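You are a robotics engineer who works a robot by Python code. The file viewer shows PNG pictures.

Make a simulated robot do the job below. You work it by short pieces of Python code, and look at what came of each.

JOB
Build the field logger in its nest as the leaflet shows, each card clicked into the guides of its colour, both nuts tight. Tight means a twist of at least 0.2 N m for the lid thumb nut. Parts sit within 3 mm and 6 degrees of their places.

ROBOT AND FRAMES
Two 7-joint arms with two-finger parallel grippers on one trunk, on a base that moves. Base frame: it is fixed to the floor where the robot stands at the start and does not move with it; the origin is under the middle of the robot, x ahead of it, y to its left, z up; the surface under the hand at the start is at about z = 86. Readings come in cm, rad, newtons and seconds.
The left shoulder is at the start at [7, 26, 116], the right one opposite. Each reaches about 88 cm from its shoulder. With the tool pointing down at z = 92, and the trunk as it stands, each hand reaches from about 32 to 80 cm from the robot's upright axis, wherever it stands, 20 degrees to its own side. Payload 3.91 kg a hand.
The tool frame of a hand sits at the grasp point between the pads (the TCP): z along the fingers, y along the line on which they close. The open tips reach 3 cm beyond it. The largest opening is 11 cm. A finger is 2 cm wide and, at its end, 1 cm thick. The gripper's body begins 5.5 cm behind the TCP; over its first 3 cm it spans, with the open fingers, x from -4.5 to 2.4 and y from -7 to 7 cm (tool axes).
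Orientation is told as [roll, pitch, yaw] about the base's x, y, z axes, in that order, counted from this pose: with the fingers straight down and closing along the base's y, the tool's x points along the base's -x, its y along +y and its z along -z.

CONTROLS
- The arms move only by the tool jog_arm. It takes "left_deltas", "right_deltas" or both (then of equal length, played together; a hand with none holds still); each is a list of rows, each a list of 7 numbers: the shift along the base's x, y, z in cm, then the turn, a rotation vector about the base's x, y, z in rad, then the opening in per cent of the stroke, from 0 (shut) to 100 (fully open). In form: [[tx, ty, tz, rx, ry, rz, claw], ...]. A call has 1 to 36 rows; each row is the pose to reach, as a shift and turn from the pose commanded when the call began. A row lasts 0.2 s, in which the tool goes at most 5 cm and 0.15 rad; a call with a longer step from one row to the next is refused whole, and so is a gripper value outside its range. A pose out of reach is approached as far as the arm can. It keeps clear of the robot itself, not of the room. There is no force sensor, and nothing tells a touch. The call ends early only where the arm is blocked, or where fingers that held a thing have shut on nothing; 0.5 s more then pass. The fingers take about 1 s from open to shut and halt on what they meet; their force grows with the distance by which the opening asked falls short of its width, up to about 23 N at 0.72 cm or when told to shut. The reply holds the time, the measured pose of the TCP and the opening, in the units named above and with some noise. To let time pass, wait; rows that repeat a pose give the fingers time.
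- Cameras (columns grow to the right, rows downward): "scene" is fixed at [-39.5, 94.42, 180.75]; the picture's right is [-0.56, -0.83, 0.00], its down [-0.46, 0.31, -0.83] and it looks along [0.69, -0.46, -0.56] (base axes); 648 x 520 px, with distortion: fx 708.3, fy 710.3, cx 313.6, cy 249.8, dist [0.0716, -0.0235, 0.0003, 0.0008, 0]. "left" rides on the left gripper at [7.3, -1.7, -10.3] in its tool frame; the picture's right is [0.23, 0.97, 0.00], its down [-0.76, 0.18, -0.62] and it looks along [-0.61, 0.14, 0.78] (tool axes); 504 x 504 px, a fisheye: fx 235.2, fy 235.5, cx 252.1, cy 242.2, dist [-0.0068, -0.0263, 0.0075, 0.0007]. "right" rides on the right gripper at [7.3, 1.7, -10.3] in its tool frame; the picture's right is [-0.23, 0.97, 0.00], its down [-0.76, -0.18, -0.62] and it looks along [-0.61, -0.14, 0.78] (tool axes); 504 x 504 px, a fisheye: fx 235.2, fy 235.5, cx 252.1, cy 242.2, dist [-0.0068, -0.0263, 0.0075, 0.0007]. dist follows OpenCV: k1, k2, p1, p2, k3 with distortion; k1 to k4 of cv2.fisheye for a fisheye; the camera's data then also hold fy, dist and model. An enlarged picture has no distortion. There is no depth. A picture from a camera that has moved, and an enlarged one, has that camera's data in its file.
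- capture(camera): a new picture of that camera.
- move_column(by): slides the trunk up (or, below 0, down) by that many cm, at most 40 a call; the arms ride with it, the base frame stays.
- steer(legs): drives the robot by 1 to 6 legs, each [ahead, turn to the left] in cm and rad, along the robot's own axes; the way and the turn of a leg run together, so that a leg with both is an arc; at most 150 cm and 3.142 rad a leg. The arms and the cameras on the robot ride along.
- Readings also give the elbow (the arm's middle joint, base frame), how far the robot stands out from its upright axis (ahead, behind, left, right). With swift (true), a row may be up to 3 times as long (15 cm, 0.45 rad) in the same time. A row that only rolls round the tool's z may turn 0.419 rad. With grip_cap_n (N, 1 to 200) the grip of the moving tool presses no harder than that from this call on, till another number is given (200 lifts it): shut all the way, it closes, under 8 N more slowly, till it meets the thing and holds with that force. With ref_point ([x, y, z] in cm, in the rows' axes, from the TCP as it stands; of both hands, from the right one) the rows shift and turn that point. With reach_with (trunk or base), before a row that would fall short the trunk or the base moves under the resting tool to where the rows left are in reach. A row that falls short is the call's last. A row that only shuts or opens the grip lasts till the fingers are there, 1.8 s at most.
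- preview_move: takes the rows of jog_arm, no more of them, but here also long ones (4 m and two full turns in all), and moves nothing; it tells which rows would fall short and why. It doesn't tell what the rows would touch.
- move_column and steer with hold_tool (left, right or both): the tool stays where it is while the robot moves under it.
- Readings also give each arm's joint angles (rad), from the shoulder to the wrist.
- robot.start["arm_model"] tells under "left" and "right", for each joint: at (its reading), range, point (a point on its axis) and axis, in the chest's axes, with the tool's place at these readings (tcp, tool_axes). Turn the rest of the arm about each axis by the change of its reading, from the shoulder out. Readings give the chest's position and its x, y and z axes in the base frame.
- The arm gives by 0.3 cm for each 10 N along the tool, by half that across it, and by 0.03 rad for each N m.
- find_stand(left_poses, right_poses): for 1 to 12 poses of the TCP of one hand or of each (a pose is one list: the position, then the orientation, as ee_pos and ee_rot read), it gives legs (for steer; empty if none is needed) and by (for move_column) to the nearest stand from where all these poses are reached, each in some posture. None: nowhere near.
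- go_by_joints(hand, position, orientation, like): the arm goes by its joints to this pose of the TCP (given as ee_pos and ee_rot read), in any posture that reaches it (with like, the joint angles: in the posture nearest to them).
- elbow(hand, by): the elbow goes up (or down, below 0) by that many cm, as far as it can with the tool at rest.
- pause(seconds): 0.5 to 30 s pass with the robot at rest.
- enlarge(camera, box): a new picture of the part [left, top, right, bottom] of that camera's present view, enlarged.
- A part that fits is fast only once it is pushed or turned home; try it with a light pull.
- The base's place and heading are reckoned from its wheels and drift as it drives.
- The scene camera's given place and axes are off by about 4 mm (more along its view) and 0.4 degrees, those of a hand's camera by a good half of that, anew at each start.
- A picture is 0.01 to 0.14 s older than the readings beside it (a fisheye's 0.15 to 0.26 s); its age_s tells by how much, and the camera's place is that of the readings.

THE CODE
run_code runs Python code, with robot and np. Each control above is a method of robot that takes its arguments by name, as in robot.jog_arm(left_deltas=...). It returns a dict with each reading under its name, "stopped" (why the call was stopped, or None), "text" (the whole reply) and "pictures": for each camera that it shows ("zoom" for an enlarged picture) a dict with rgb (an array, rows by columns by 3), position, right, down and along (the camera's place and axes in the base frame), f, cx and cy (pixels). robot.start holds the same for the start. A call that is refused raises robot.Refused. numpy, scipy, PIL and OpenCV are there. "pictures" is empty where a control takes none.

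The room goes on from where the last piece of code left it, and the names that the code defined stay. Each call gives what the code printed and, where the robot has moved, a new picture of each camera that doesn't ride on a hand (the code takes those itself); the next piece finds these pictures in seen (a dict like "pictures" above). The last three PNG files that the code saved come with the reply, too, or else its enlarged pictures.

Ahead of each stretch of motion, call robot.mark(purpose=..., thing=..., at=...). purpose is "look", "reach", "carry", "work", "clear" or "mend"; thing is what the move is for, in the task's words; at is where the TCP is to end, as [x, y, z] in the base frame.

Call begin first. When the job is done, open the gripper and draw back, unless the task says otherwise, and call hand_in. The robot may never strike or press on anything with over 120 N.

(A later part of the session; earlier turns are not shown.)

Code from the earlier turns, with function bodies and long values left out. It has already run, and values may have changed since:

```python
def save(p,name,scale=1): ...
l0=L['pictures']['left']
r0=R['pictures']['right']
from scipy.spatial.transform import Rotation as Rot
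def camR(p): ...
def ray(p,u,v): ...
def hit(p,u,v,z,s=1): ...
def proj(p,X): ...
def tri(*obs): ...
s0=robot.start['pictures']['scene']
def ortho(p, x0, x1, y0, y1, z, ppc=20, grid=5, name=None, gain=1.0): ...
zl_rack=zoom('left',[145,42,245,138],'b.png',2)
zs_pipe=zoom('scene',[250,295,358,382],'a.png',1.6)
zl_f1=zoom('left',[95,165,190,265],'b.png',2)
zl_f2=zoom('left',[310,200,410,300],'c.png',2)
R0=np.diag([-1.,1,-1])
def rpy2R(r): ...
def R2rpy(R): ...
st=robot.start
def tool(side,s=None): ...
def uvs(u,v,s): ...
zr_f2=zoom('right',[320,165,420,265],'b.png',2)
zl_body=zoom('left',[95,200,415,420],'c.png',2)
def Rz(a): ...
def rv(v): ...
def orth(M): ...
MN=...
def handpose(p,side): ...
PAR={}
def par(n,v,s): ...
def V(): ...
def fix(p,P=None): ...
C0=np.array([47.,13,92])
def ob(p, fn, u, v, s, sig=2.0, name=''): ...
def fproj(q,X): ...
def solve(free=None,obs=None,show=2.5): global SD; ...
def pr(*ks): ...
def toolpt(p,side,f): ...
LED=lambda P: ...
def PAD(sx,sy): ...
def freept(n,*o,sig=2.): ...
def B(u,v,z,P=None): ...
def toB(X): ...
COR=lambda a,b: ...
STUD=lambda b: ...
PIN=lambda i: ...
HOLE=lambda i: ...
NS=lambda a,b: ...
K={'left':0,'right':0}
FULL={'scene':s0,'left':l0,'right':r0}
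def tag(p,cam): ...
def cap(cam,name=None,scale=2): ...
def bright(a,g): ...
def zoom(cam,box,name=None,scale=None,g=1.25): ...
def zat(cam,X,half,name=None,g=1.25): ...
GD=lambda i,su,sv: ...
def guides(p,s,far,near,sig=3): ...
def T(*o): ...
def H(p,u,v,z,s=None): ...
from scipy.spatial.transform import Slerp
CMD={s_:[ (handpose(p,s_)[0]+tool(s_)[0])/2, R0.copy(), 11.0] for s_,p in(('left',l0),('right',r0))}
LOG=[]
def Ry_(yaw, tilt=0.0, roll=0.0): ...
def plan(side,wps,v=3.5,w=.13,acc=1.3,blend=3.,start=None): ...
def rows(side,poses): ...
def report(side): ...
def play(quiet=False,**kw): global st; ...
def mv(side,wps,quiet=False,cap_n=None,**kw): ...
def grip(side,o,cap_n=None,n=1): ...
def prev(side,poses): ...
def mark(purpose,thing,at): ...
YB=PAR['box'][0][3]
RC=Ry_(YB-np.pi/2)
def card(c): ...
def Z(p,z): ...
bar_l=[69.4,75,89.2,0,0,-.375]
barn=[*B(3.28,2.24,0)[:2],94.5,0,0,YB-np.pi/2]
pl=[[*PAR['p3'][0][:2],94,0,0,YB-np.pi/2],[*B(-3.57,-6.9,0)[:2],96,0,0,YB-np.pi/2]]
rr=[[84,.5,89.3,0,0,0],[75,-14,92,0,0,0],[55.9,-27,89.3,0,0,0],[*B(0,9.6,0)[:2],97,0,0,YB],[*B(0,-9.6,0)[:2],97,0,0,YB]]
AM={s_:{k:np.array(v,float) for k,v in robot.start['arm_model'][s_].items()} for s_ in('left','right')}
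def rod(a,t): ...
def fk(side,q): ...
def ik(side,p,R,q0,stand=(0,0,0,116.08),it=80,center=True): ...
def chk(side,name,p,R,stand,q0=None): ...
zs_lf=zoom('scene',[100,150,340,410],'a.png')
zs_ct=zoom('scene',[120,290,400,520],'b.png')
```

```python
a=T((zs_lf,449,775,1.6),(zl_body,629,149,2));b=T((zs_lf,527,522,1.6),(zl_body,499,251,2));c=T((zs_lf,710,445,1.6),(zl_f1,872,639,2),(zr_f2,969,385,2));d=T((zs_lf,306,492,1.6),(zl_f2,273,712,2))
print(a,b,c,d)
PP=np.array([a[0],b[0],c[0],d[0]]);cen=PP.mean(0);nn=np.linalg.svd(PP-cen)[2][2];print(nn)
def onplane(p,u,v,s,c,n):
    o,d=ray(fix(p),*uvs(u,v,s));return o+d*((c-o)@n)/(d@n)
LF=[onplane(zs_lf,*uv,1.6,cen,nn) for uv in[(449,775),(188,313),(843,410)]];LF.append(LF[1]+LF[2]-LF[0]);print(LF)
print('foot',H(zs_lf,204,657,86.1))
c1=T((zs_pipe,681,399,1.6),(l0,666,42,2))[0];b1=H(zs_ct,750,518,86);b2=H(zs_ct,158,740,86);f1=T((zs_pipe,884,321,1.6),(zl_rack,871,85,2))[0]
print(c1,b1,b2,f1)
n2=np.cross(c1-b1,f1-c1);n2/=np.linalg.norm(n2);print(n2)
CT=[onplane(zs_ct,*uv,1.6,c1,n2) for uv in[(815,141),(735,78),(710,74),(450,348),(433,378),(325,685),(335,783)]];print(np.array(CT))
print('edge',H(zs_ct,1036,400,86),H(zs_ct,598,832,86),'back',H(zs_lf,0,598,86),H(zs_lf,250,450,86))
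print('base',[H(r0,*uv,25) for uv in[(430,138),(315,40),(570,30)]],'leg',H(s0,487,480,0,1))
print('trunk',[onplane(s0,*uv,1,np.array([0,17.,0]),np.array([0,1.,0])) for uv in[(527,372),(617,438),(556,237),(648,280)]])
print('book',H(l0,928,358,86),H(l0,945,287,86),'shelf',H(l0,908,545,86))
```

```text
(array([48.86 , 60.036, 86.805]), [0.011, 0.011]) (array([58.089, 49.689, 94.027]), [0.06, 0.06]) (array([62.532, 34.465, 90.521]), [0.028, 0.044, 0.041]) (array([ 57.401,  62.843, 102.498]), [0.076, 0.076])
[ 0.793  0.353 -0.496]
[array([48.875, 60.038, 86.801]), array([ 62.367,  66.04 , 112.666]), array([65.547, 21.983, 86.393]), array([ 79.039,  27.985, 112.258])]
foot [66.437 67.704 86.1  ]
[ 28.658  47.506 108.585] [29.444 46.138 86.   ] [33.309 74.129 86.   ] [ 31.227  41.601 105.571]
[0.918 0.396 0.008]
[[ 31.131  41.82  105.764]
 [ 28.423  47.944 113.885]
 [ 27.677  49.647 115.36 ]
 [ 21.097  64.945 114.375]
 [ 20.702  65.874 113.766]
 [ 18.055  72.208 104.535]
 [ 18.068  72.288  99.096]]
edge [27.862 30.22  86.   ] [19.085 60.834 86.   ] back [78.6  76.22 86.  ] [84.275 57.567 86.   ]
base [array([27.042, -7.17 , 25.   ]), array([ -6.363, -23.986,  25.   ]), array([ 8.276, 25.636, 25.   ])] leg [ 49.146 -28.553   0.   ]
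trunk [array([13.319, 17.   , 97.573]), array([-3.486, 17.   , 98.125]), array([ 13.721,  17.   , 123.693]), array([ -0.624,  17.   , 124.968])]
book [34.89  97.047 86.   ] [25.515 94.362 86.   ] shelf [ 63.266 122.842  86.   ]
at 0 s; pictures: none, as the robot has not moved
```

```python
for stand in [(0,0,.7,127),(0,0,.85,127),(0,0,1.0,127),(0,0,.85,122)]:
    print(stand);q=None
    for n,p,yw in [('white hi',Z(card('white'),103),-1.29),('yellow',Z(card('yellow'),93.5),-1.29),('yellow hi',Z(card('yellow'),101),-1.29),('p3',Z(PAR['p3'][0],94),-1.29),('p3 hi',Z(PAR['p3'][0],102),-1.29),('slotW hi',Z(B(0,-1,0),102),-1.29),('slotW',Z(B(0,-1,0),94),-1.29),('studR',B(0,-9.6,4),.28),('lid',[51.5,-12,91],.28),('lid hi',[51.5,-12,101],.28),('nut1',[56,-27,89.3],0),('batt',[75,-14,93],-.5),('nut2',[84,.5,89.3],0)]:
        q=chk('right',n,p,Ry_(yw),stand,q)
```

```text
(0, 0, 0.7, 127)
  right white hi  err 0.00 margin 0.23 [ 1.92 -0.17 -2.07  1.41 -1.06  0.42 -1.12] [ 43.  14. 138.]
  right yellow    err 0.00 margin 0.11 [ 1.66 -0.29 -2.08  1.09 -1.12  0.31 -1.29] [ 41.  18. 129.]
  right yellow hi err 0.00 margin 0.12 [ 1.84 -0.28 -2.09  1.2  -1.1   0.45 -1.2 ] [ 40.  17. 135.]
  right p3        err 5.28 margin 0.00 [ 1.58 -0.4  -2.57  0.46 -0.86  0.93 -1.5 ] [ 38.  19. 125.]
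  right p3 hi     err 0.44 margin 0.00 [ 1.76 -0.37 -2.57  0.59 -0.95  0.95 -1.53] [ 39.  19. 131.]
  right slotW hi  err 0.00 margin 0.36 [ 1.98  0.5  -2.14  2.16 -1.07  0.11 -1.14] [ 57.  -7. 139.]
  right slotW     err 0.00 margin 0.39 [ 1.76  0.49 -2.14  2.07 -1.07 -0.07 -1.21] [ 58.  -5. 132.]
  right studR     err 0.00 margin 0.14 [ 1.87  0.74 -2.18  2.25 -1.12 -0.07 -2.86] [ 59. -15. 134.]
  right lid       err 6.12 margin 0.00 [ 1.65  1.26 -2.12  2.31 -1.2  -0.29 -3.  ] [ 56. -33. 126.]
  right lid hi    err 3.22 margin 0.00 [ 2.11  1.28 -2.21  2.46 -1.38 -0.   -3.  ] [ 54. -35. 132.]
  right nut1      err 13.54 margin 0.00 [ 1.24  1.67 -1.74  2.06 -1.1  -0.2  -3.  ] [ 46. -45. 127.]
  right batt      err 4.22 margin 0.00 [ 1.95  1.01 -2.57  1.41 -0.89  0.31 -3.  ] [ 58. -26. 133.]
  right nut2      err 22.77 margin 0.00 [ 1.62  0.48 -2.57  0.65 -0.42  0.97 -3.  ] [ 59.  -5. 126.]
(0, 0, 0.85, 127)
  right white hi  err 0.00 margin 0.42 [ 1.94  0.02 -2.1   1.62 -1.04  0.35 -0.99] [ 47.  16. 139.]
  right yellow    err 0.00 margin 0.33 [ 1.7  -0.08 -2.1   1.35 -1.07  0.23 -1.12] [ 45.  20. 130.]
  right yellow hi err 0.00 margin 0.33 [ 1.87 -0.07 -2.1   1.44 -1.06  0.37 -1.05] [ 44.  19. 137.]
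  right p3        err 0.00 margin 0.34 [ 1.63 -0.07 -2.21  0.81 -1.12  0.47 -1.6 ] [ 45.  20. 128.]
  right p3 hi     err 0.00 margin 0.32 [ 1.81 -0.05 -2.24  0.93 -1.13  0.59 -1.54] [ 45.  19. 134.]
  right slotW hi  err 0.00 margin 0.20 [ 2.02  0.7  -2.18  2.31 -1.12  0.05 -1.05] [ 60.  -5. 139.]
  right slotW     err 0.00 margin 0.29 [ 1.77  0.69 -2.16  2.22 -1.11 -0.15 -1.13] [ 61.  -4. 131.]
  right studR     err 0.00 margin 0.13 [ 1.89  0.96 -2.2   2.38 -1.19 -0.13 -2.8 ] [ 62. -14. 133.]
  right lid       err 6.91 margin 0.00 [ 1.46  1.53 -1.93  2.39 -1.24 -0.34 -3.  ] [ 55. -34. 125.]
  right lid hi    err 8.51 margin 0.00 [ 1.35  1.59 -1.3   2.51 -1.47  0.05 -3.  ] [ 54. -35. 127.]
  right nut1      err 12.12 margin 0.00 [-0.4   2.02 -0.99  2.11 -0.13 -0.12 -3.  ] [ 55. -30. 139.]
  right batt      err 0.00 margin 0.22 [-0.91  2.26 -0.34  1.58 -0.2   0.39 -2.78] [ 60. -16. 139.]
  right nut2      err 16.32 margin 0.00 [-1.15  2.51 -0.17  1.04  0.05  0.7  -2.91] [ 60.  -5. 136.]
(0, 0, 1.0, 127)
  right white hi  err 0.00 margin 0.42 [ 1.96  0.22 -2.12  1.8  -1.04  0.27 -0.87] [ 49.  18. 140.]
  right yellow    err 0.00 margin 0.42 [ 1.72  0.13 -2.11  1.57 -1.05  0.15 -0.99] [ 48.  22. 131.]
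  right yellow hi err 0.00 margin 0.42 [ 1.9   0.14 -2.12  1.65 -1.05  0.29 -0.93] [ 47.  21. 138.]
  right p3        err 0.00 margin 0.37 [ 1.68  0.22 -2.15  1.15 -1.09  0.32 -1.45] [ 51.  20. 130.]
  right p3 hi     err 0.00 margin 0.35 [ 1.86  0.23 -2.2   1.24 -1.12  0.44 -1.4 ] [ 50.  19. 136.]
  right slotW hi  err 0.00 margin 0.06 [ 2.07  0.91 -2.23  2.45 -1.18  0.01 -0.98] [ 62.  -4. 137.]
  right slotW     err 0.00 margin 0.16 [ 1.78  0.91 -2.18  2.35 -1.15 -0.22 -1.06] [ 63.  -2. 130.]
  right studR     err 0.00 margin 0.01 [ 1.93  1.21 -2.23  2.5  -1.28 -0.18 -2.77] [ 63. -14. 131.]
  right lid       err 8.92 margin 0.00 [ 1.52  1.81 -2.03  2.43 -1.21 -0.37 -3.  ] [ 54. -34. 126.]
  right lid hi    err 9.96 margin 0.00 [ 0.93  1.94 -1.16  2.51 -1.28 -0.05 -3.  ] [ 52. -35. 135.]
  right nut1      err 11.31 margin 0.00 [-1.03  2.1  -1.16  2.08  0.67 -0.14 -3.  ] [ 62. -14. 134.]
  right batt      err 0.00 margin 0.25 [-0.78  2.19 -0.71  1.63  0.01  0.36 -2.75] [ 61. -12. 140.]
  right nut2      err 9.25 margin 0.00 [-1.15  2.33 -0.28  1.13  0.07  0.64 -2.94] [ 63.  -3. 135.]
(0, 0, 0.85, 122)
  right white hi  err 0.00 margin 0.43 [ 2.06  0.03 -2.1   1.63 -1.03  0.46 -0.97] [ 45.  15. 138.]
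  right yellow    err 0.00 margin 0.33 [ 1.82 -0.07 -2.1   1.42 -1.06  0.32 -1.07] [ 44.  19. 130.]
  right yellow hi err 0.00 margin 0.34 [ 1.99 -0.07 -2.11  1.47 -1.05  0.47 -1.03] [ 43.  18. 136.]
  right p3        err 0.00 margin 0.34 [ 1.74 -0.05 -2.23  0.9  -1.13  0.54 -1.56] [ 46.  19. 127.]
  right p3 hi     err 0.00 margin 0.29 [ 1.91 -0.06 -2.28  0.95 -1.15  0.68 -1.53] [ 45.  18. 132.]
  right slotW hi  err 0.00 margin 0.18 [ 2.17  0.7  -2.17  2.33 -1.13  0.2  -1.04] [ 58.  -7. 138.]
  right slotW     err 0.00 margin 0.23 [ 1.92  0.7  -2.17  2.28 -1.12 -0.03 -1.07] [ 60.  -5. 131.]
  right studR     err 0.00 margin 0.07 [ 2.07  0.96 -2.22  2.44 -1.21  0.01 -2.76] [ 61. -15. 132.]
  right lid       err 4.82 margin 0.00 [ 1.65  1.58 -1.87  2.49 -1.43 -0.18 -3.  ] [ 54. -35. 121.]
  right lid hi    err 15.68 margin 0.00 [ 1.6   1.58 -1.21  2.51 -1.47  0.34 -3.  ] [ 54. -35. 123.]
  right nut1      err 12.78 margin 0.00 [ 0.18  2.04 -1.2   2.18 -0.51 -0.06 -3.  ] [ 50. -36. 137.]
  right batt      err 0.00 margin 0.21 [-0.75  2.31 -0.43  1.63 -0.24  0.45 -2.79] [ 58. -17. 138.]
  right nut2      err 7.82 margin 0.00 [-1.15  2.54 -0.24  1.07  0.08  0.76 -2.88] [ 60.  -5. 132.]
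at 0 s; pictures: none, as the robot has not moved
```

```python
def after(r):
    global st
    st=r
    for k in K: K[k]+=1
    LOG.append((None,{k:v for k,v in st.items() if k!='pictures'}))
    print(r['text'])
    for s_ in CMD:
        t,R=tool(s_); CMD[s_][0]=t; CMD[s_][1]=R
mark('reach','white card',Z(card('white'),93.5))
after(robot.move_column(by=11))
if not st['stopped']:
    after(robot.steer(legs=[[0,0.85]]))
```

```text
clock: 2.0
left_ee_pos: [42.7, 45.55, 126.33]
left_ee_rot: [0.0, 0.001, 0.0]
left_opening: 11.0
left_joint angles: [-0.271, 2.433, 0.353, 1.866, -1.225, 0.763, 2.285]
left_elbow: [17.62, 49.8, 154.75]
right_ee_pos: [45.59, 3.35, 126.25]
right_ee_rot: [0.0, -0.001, 0.0]
right_opening: 11.03
right_joint angles: [2.443, -0.108, -1.97, 1.548, -1.066, 0.878, -3.005]
right_elbow: [31.78, -19.01, 155.15]
trunk travel left (down, up): [-78.0, 16.0]
robot x, y, heading: [-0.33, -0.05, 0.002]
stands out: [50.4, 28.4, 58.1, 32.3]
chest position: [0.05, -0.04, 127.1]
chest axes: [[1.0, 0.0, -0.0005], [0.0, 1.0, -0.0004], [0.0005, 0.0004, 1.0]]
clock: 4.8
left_ee_pos: [-5.32, 62.0, 126.68]
left_ee_rot: [0.0, 0.0, 0.844]
left_opening: 11.0
left_joint angles: [-0.269, 2.435, 0.353, 1.864, -1.225, 0.764, 2.285]
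left_elbow: [-25.46, 46.42, 154.81]
right_ee_pos: [27.98, 36.22, 126.19]
right_ee_rot: [0.001, 0.0, 0.845]
right_opening: 11.03
right_joint angles: [2.445, -0.108, -1.972, 1.545, -1.066, 0.88, -3.007]
right_elbow: [35.36, 11.07, 154.92]
trunk travel left (down, up): [-78.0, 16.0]
robot x, y, heading: [-0.15, -0.2, 0.843]
stands out: [50.4, 28.4, 57.9, 32.3]
chest position: [0.07, -0.09, 127.1]
chest axes: [[0.6654, 0.7465, -0.0004], [-0.7465, 0.6654, 0.0005], [0.0006, -0.0001, 1.0]]
at 5 s; pictures: scene
```

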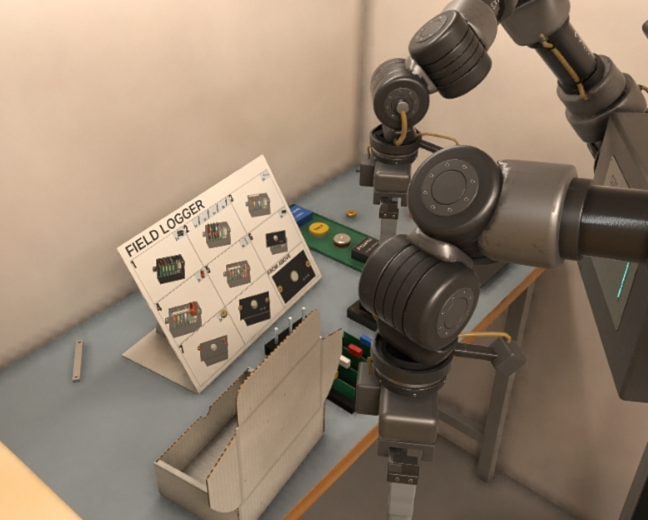

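```python
BASE=1; par('base1',[0]*6,np.array([.6,.6,.05,.001,.001,.015]))
l1=cap('left','a.png');r1=cap('right','b.png')
MS=[]
for s_,p in(('left',l1),('right',r1)):
    tp,tR=tool(s_);hp,hR=handpose(p,s_);print(s_,hp,tp,R2rpy(hR).round(4).tolist())
    t,R,_,_=fk(s_,st[s_+'_joint angles']);A=np.array(st['chest axes']).T;print('  fk',A@t+st['chest position'],R2rpy(orth(A)@R))
print(handpose(l0,'left')[0],handpose(r0,'right')[0])
zoom('scene',[200,160,320,290],'c.png');
```

```text
left [ -5.362  62.029 126.452] [ -5.32  62.   126.68] [-0.001, -0.0005, 0.8426]
  fk [ -5.317  61.921 126.67 ] [ 0.001 -0.001  0.842]
right [ 27.938  36.145 126.103] [ 27.98  36.22 126.19] [0.0008, -0.0006, 0.8434]
  fk [ 27.951  36.109 126.268] [0.002 0.    0.842]
[ 42.74   45.305 115.513] [ 45.604   3.424 115.147]
at 5 s; pictures: a.png, b.png, c.png
```

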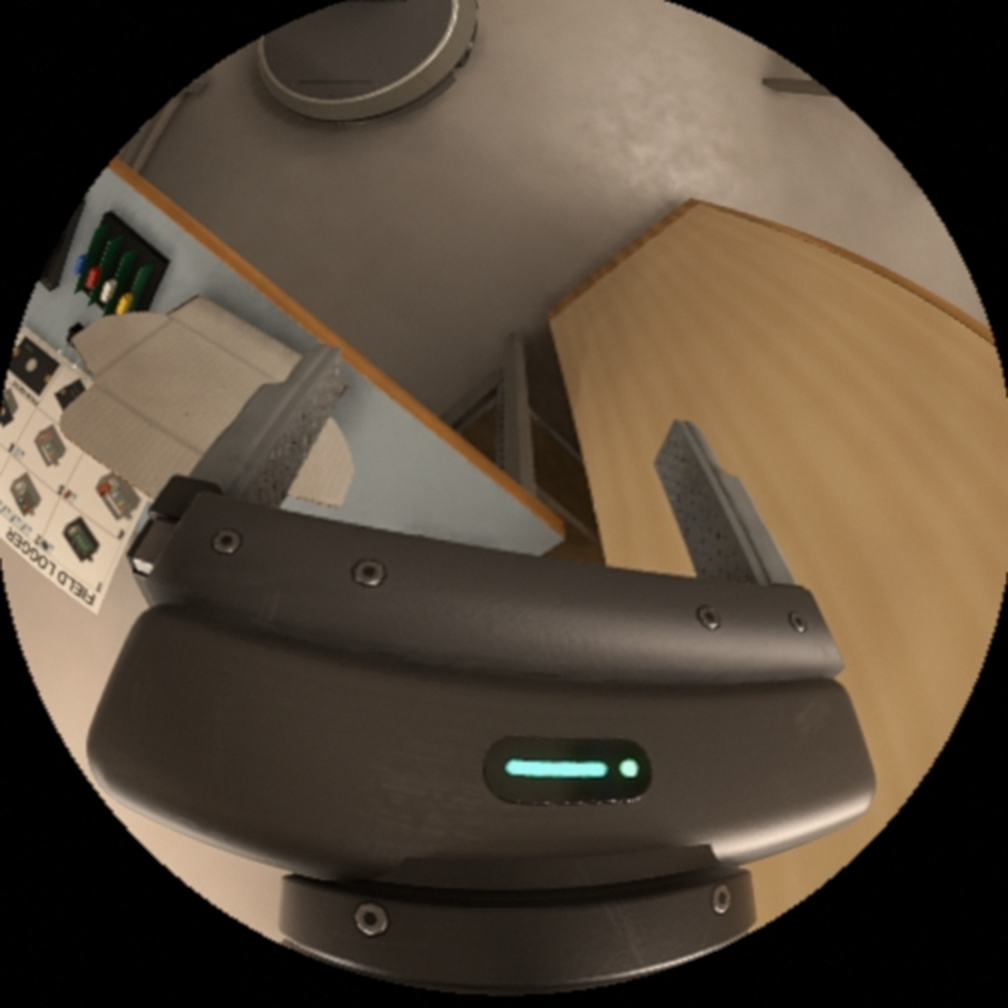

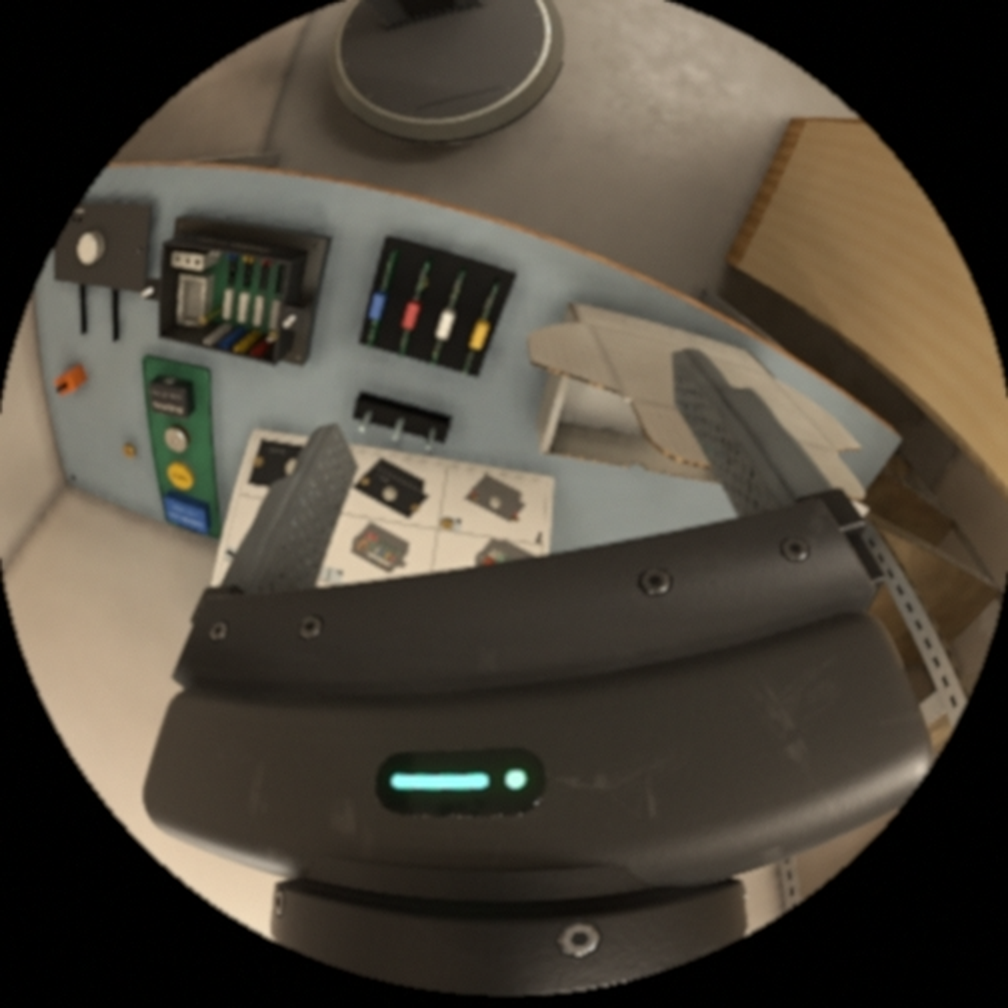

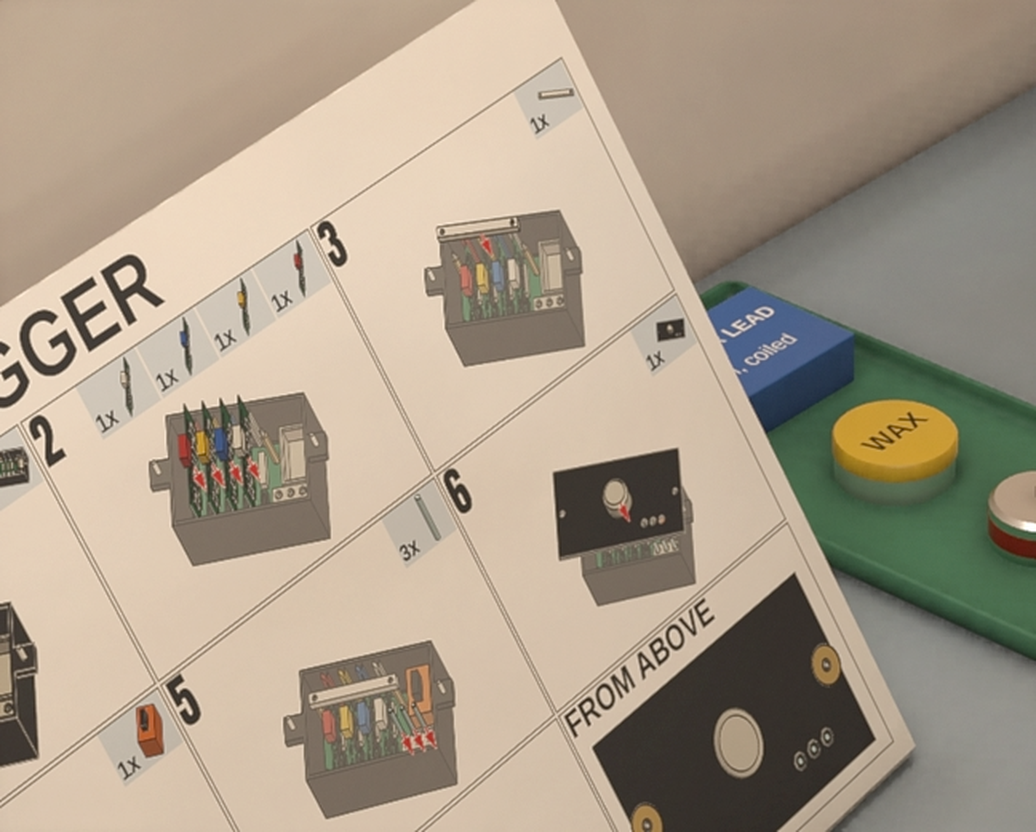

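```python
print(T((l1,696,201,2),(r1,797,119,2)),T((l1,551,319,2),(r1,730,262,2)))
for z in (75,86,95,105): print(z,H(s0,0,443,z,1),H(s0,80,519,z,1),H(l1,606,565,z),H(l1,551,319,z),H(l1,696,201,z),H(l1,990,335,z))
print('floor thing',H(l1,765,85,0),'leg',H(l1,515,338,0),'table corner',H(l1,565,540,86),H(r1,900,437,86))
ortho(l1,-90,100,-70,130,0,5,20,'a.png');ortho(l1,-60,80,-20,130,100,6,10,'b.png');
zoom('left',[330,20,450,130],'c.png');
```

```text
(array([-54.063,  84.492,   3.559]), [0.029, 0.029]) (array([  0.103, 100.397,   2.181]), [0.63, 0.63])
75 [68.872 91.71  75.   ] [44.858 84.763 75.   ] [  6.636 126.247  75.   ] [-4.502 76.351 75.   ] [-29.723  68.951  75.   ] [-96.36  112.016  75.   ]
86 [57.625 91.921 86.   ] [36.133 85.705 86.   ] [  3.9   113.637  86.   ] [-5.253 72.635 86.   ] [-25.978  66.554  86.   ] [-80.736 101.943  86.   ]
95 [48.424 92.095 95.   ] [28.995 86.474 95.   ] [  1.661 103.32   95.   ] [-5.867 69.595 95.   ] [-22.914  64.594  95.   ] [-67.953  93.701  95.   ]
105 [ 38.2    92.287 105.   ] [ 21.063  87.33  105.   ] [ -0.827  91.856 105.   ] [ -6.55   66.218 105.   ] [-19.509  62.415 105.   ] [-53.75   84.543 105.   ]
floor thing [-95.031  55.846   0.   ] leg [ 13.149 102.182   0.   ] table corner [  7.537 104.875  86.   ] [  7.712 103.885  86.   ]
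at 5 s; pictures: a.png, b.png, c.png
```

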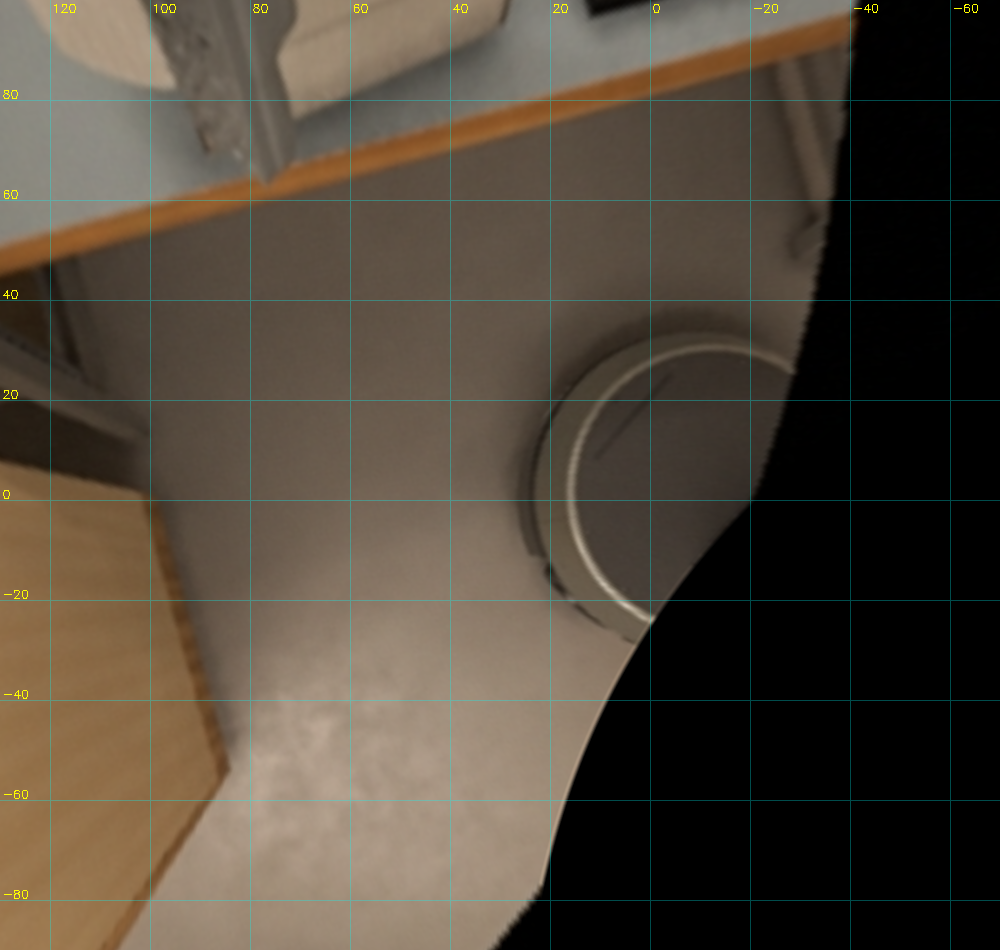

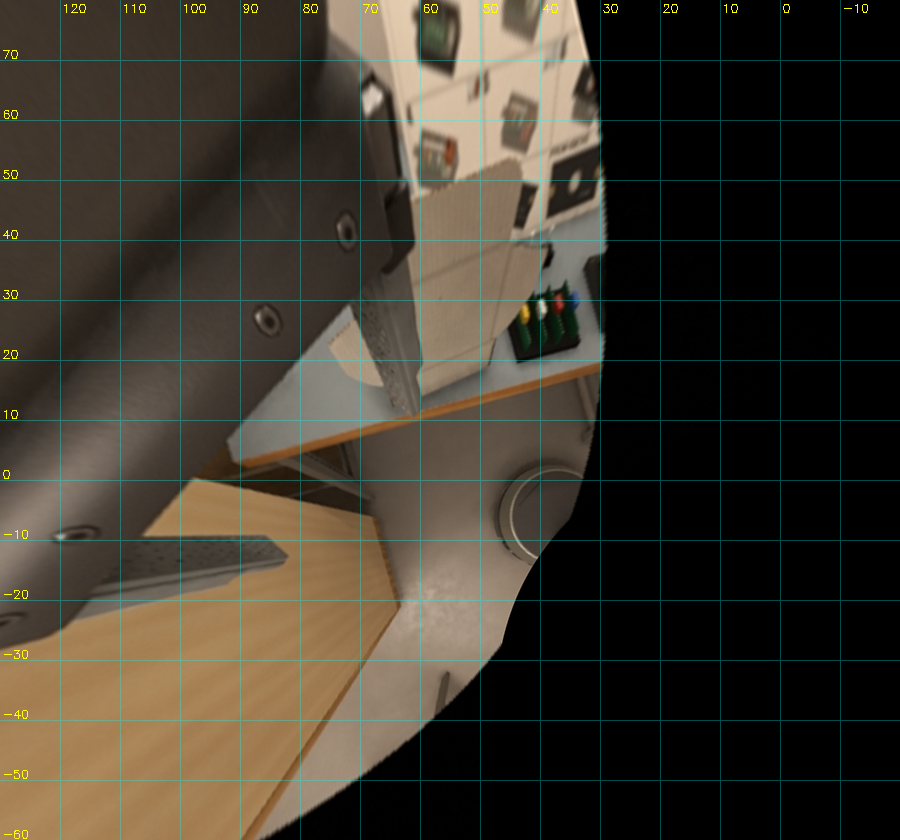

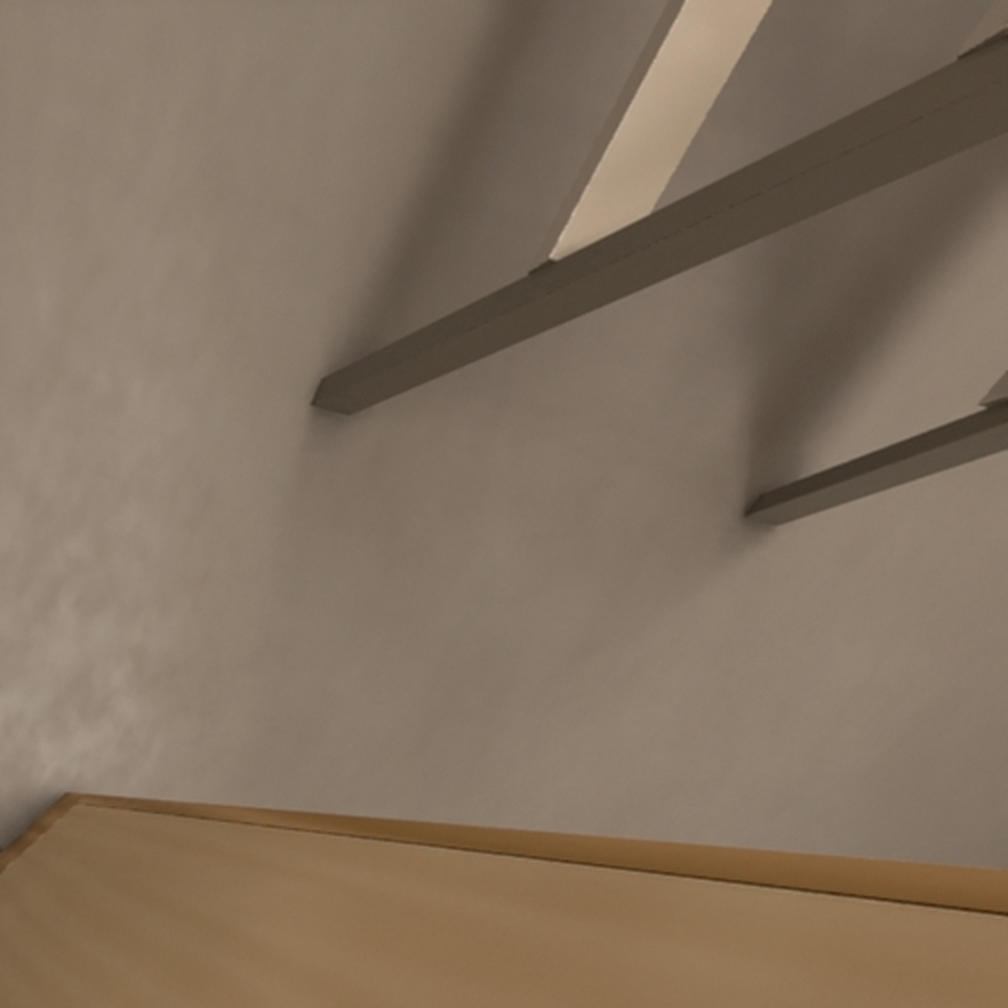

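```python
def newstate(side,p=None,s=None,k=None):
    p=p or FULL[side]; s=s or st; k=K[side] if k is None else k
    tp,tR=tool(side,s); hp,hR=handpose(p,side)
    dr=Rot.from_matrix(tR@hR.T).as_rotvec()/2; dp=(tp+tR@MN[side][0]-p['position'])/2
    par('n_%s%s'%(side,k),np.r_[dp,dr],np.array([.06]*3+[.0007]*3))
newstate('left',l0,robot.start,0);newstate('right',r0,robot.start,0);newstate('right')
z1a=zat('right',card('red'),48,'a.png',1.4);z1b=zat('right',B(0,0,-1),48,'b.png',1.4);z1c=zat('right',[75,-13,88],42,'c.png',1.3)
def stand_now(): 
    return (st['chest position'][0],st['chest position'][1],st['robot x, y, heading'][2],st['chest position'][2])
for p in [(24,42,90),(20,45,92),(26,40,95),(15,46,92),(24,46,98)]:
    chk('left','tuck',Rz(.843)@p,Ry_(.843),stand_now())
```

```text
left  tuck      err 0.00 margin 0.05 [-1.03  2.1   0.02  2.46 -0.56 -0.52  2.48] [-27.  58. 134.]
  left  tuck      err 0.47 margin 0.00 [-0.51  1.84 -0.33  2.51 -0.81 -0.48  2.35] [-38.  52. 134.]
  left  tuck      err 2.59 margin 0.00 [-0.88  2.22  0.05  2.51 -0.64 -0.42  2.67] [-24.  57. 139.]
  left  tuck      err 2.84 margin 0.00 [-0.    1.84 -0.98  2.51 -0.67 -0.55  2.14] [-41.  48. 135.]
  left  tuck      err 0.26 margin 0.00 [-0.36  2.05 -0.33  2.51 -0.76 -0.24  2.42] [-34.  52. 142.]
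at 5 s; pictures: a.png, b.png, c.png
```

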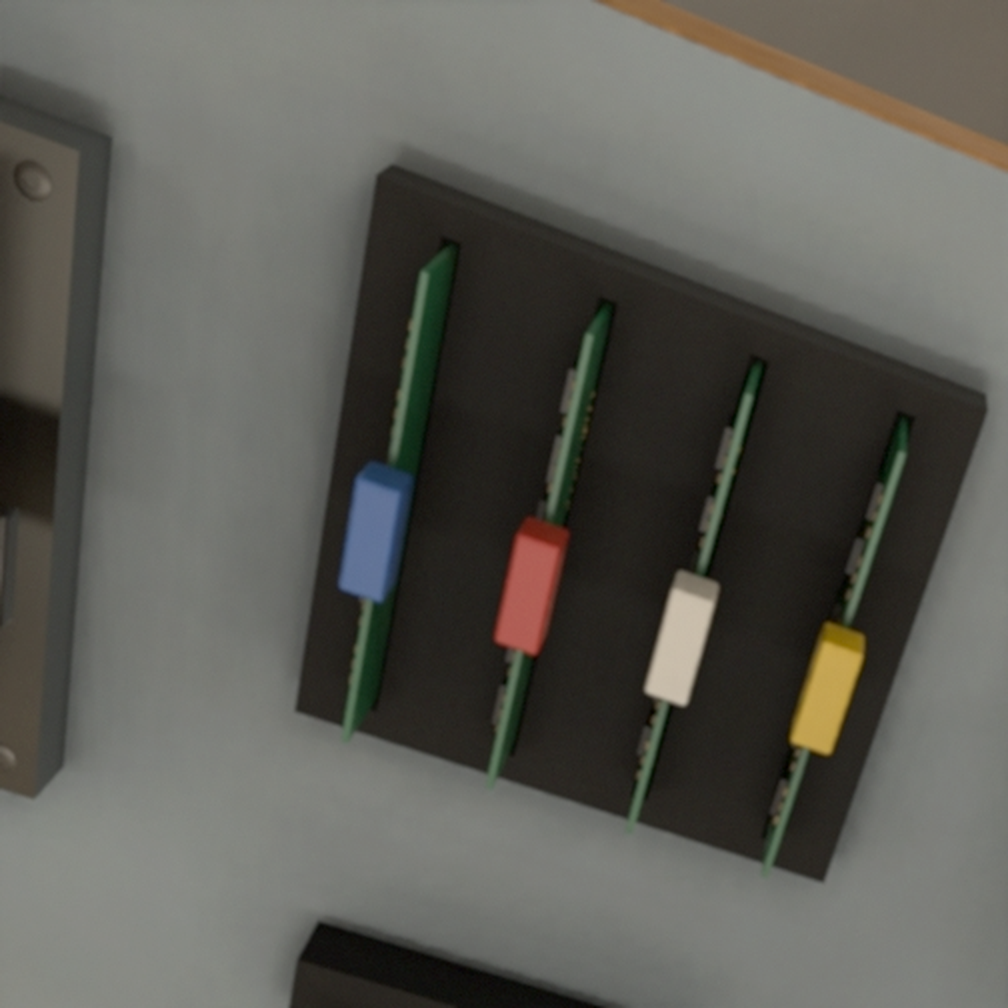

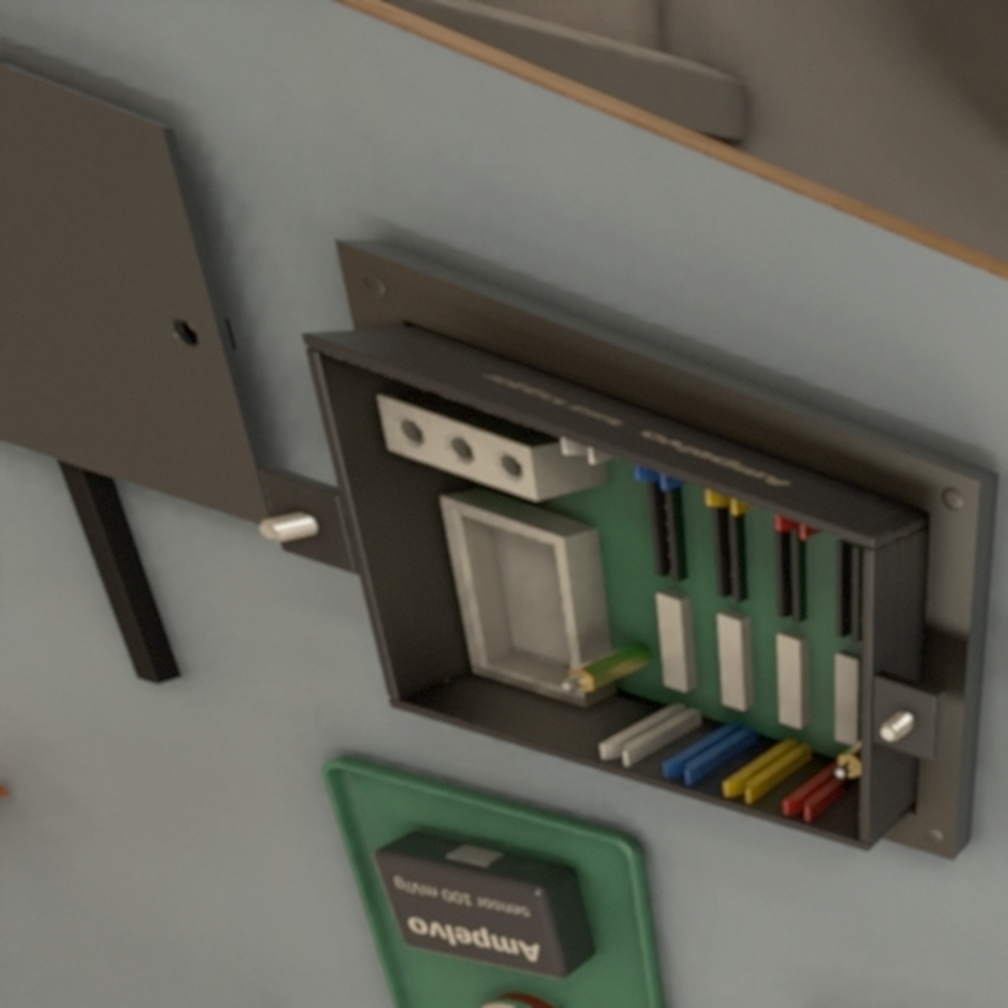

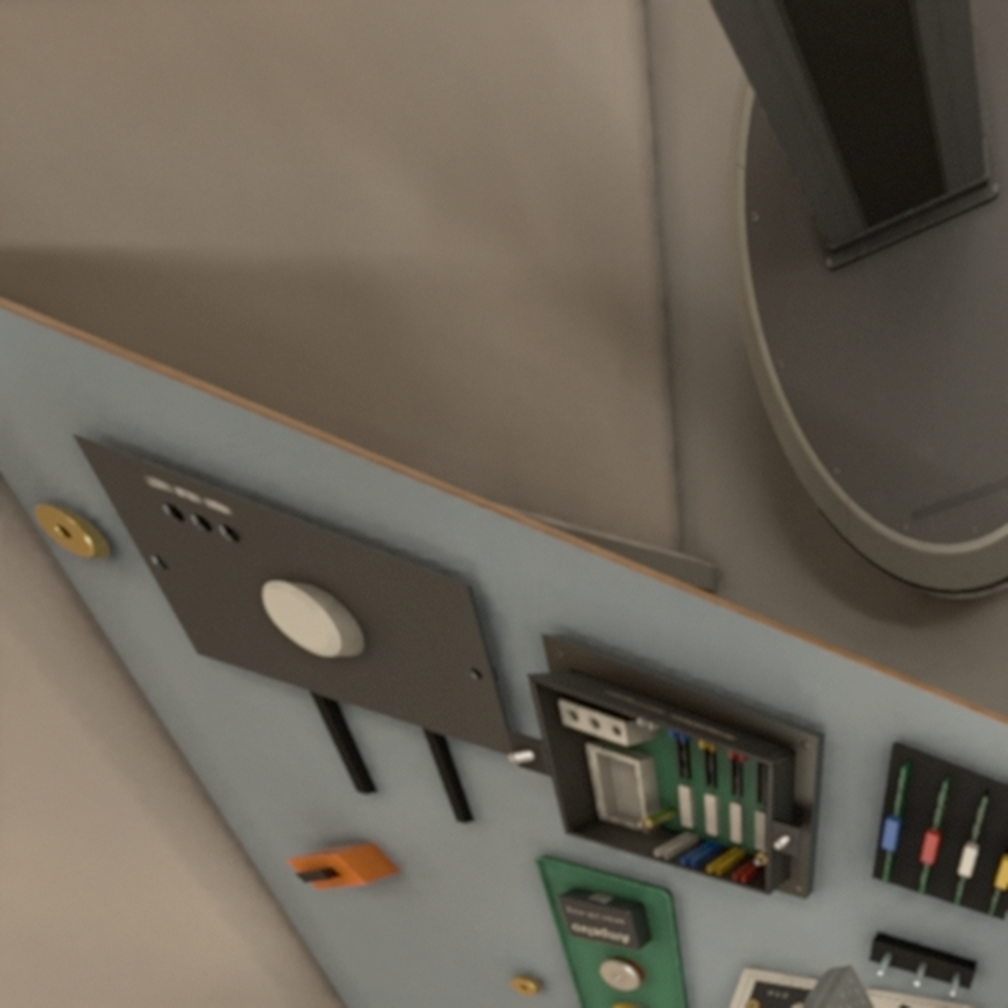

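```python
for n,uv in dict(blueN=(424,271),blueF=(346,740),redN=(589,334),redF=(491,786),whiteN=(748,394),whiteF=(631,830),yellowN=(902,453),yellowF=(766,874)).items(): ob(z1a,n,*uv,2)
ob(z1a,NS(-1,1),33,179,2)
for f,uv in [(STUD(1),(889,733)),(STUD(-1),(270,531)),(PIN(0),(840,774)),(PIN(1),(567,686)),(HOLE(0),(512,466)),(HOLE(1),(461,449)),(HOLE(2),(411,431)),(NS(-1,1),(952,498)),(NS(1,1),(935,835)),(NS(-1,-1),(373,285)),(COR(1,-1),(391,703)),(COR(-1,-1),(304,335)),(COR(1,1),(870,850))]: ob(z1b,f,*uv,2)
solve();pr('base1','box','gd','right_t','right_r')
def r2w(p,R=None):
    d=PAR['base%d'%BASE][0];Rb=rv(d[3:]); return Rb@(np.array(p)-C0)+C0+d[:3],(None if R is None else Rb@R)
def w2r(p,R=None):
    d=PAR['base%d'%BASE][0];Rb=rv(d[3:]); return (None if p is None else Rb.T@(np.array(p)-C0-d[:3])+C0),(None if R is None else Rb.T@R)
def W(p,R=None,o=None): return (*w2r(p,R),o)
YB=PAR['box'][0][3]; RC=Ry_(YB-np.pi/2)
pR=plan('right',[W(Z(card('white'),105),RC,4.4),W(Z(card('white'),96),RC)],w=.145)
pL=plan('left',[(Rz(.843)@[27,45,90],None,None)],v=2.6)
print(len(pR),len(pL));prev('right',pR);prev('left',pL)
```

```text
rms 0.5155628916781134
  big scene None cNL [2.466 2.717]
base1 [-0.1064, 0.5212, 0.004, 0.0, -0.0002, 0.0086] +- [0.1065, 0.1074, 0.0458, 0.001, 0.001, 0.0016]
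box [47.2482, 13.1114, 92.9059, 0.2782] +- [0.0489, 0.0243, 0.1399, 0.0012]
gd [5.0233, 5.583, 2.1921, 0.3969, -0.3618] +- [0.0117, 0.0212, 0.0092, 0.01, 0.0378]
right_t [-0.0437, -0.0298, 0.1563] +- [0.0602, 0.0919, 0.1195]
right_r [0.0029, -0.0006, 0.004] +- [0.0018, 0.0012, 0.0011]
21 18
every row is in reach
every row is in reach
at 5 s; pictures: scene
```

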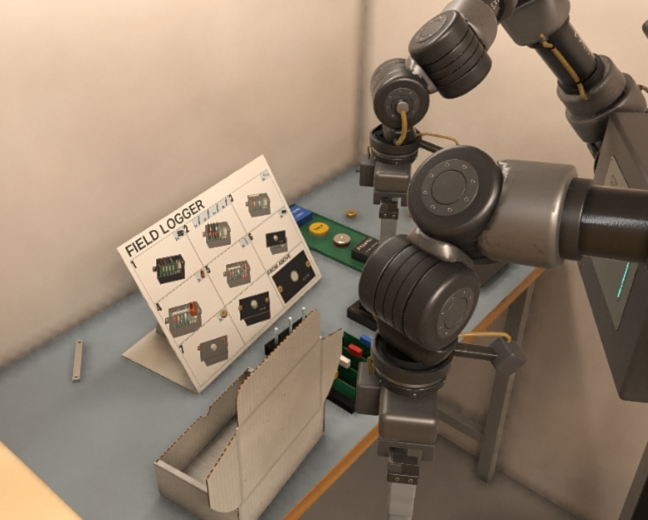

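```python
mark('reach','white card',Z(card('white'),93.5))
play(right=pR,left=pL)
def look(side='right'):
    p=cap(side); newstate(side); return p
r2=look()
def hw(side='right'):
    # best estimate of the hand's pose in the start frame
    p=FULL[side]; n=PAR['n_%s%s'%(side,p['k'])][0]; R=rv(n[3:])@camR(p)@MN[side][1].T; t=p['position']+n[:3]-R@MN[side][0]
    return r2w(t,R)
z2a=zat('right',Z(card('white'),91),85,'a.png',1.4)
z2s=zat('scene',Z(card('white'),98),62,'b.png',1.4)
z2b=zat('right',B(0,4,-1),50,'c.png',1.4)
```

```text
left t=9.3 pos [-15.83  50.2   89.99] box [-50.465  52.988  -2.916] err [-0.192  0.105 -0.01 ] rerr [0.0, 0.0, -0.002] open 11.0 q [-0.949, 1.902, 0.188, 2.351, -0.834, -0.363, 2.403] elb [-33.24, 55.3, 131.99] chest 126.92
right t=9.3 pos [37.6  35.95 95.95] box [-3.004 24.61   3.044] err [-0.156 -0.077 -0.047] rerr [-0.0017, 0.0024, -0.0009] open 4.35 q [1.737, 0.04, -2.023, 1.553, -1.126, 0.176, -1.054] elb [48.29, 16.9, 131.81] chest 126.92
at 9 s; pictures: scene, a.png, b.png, c.png
```

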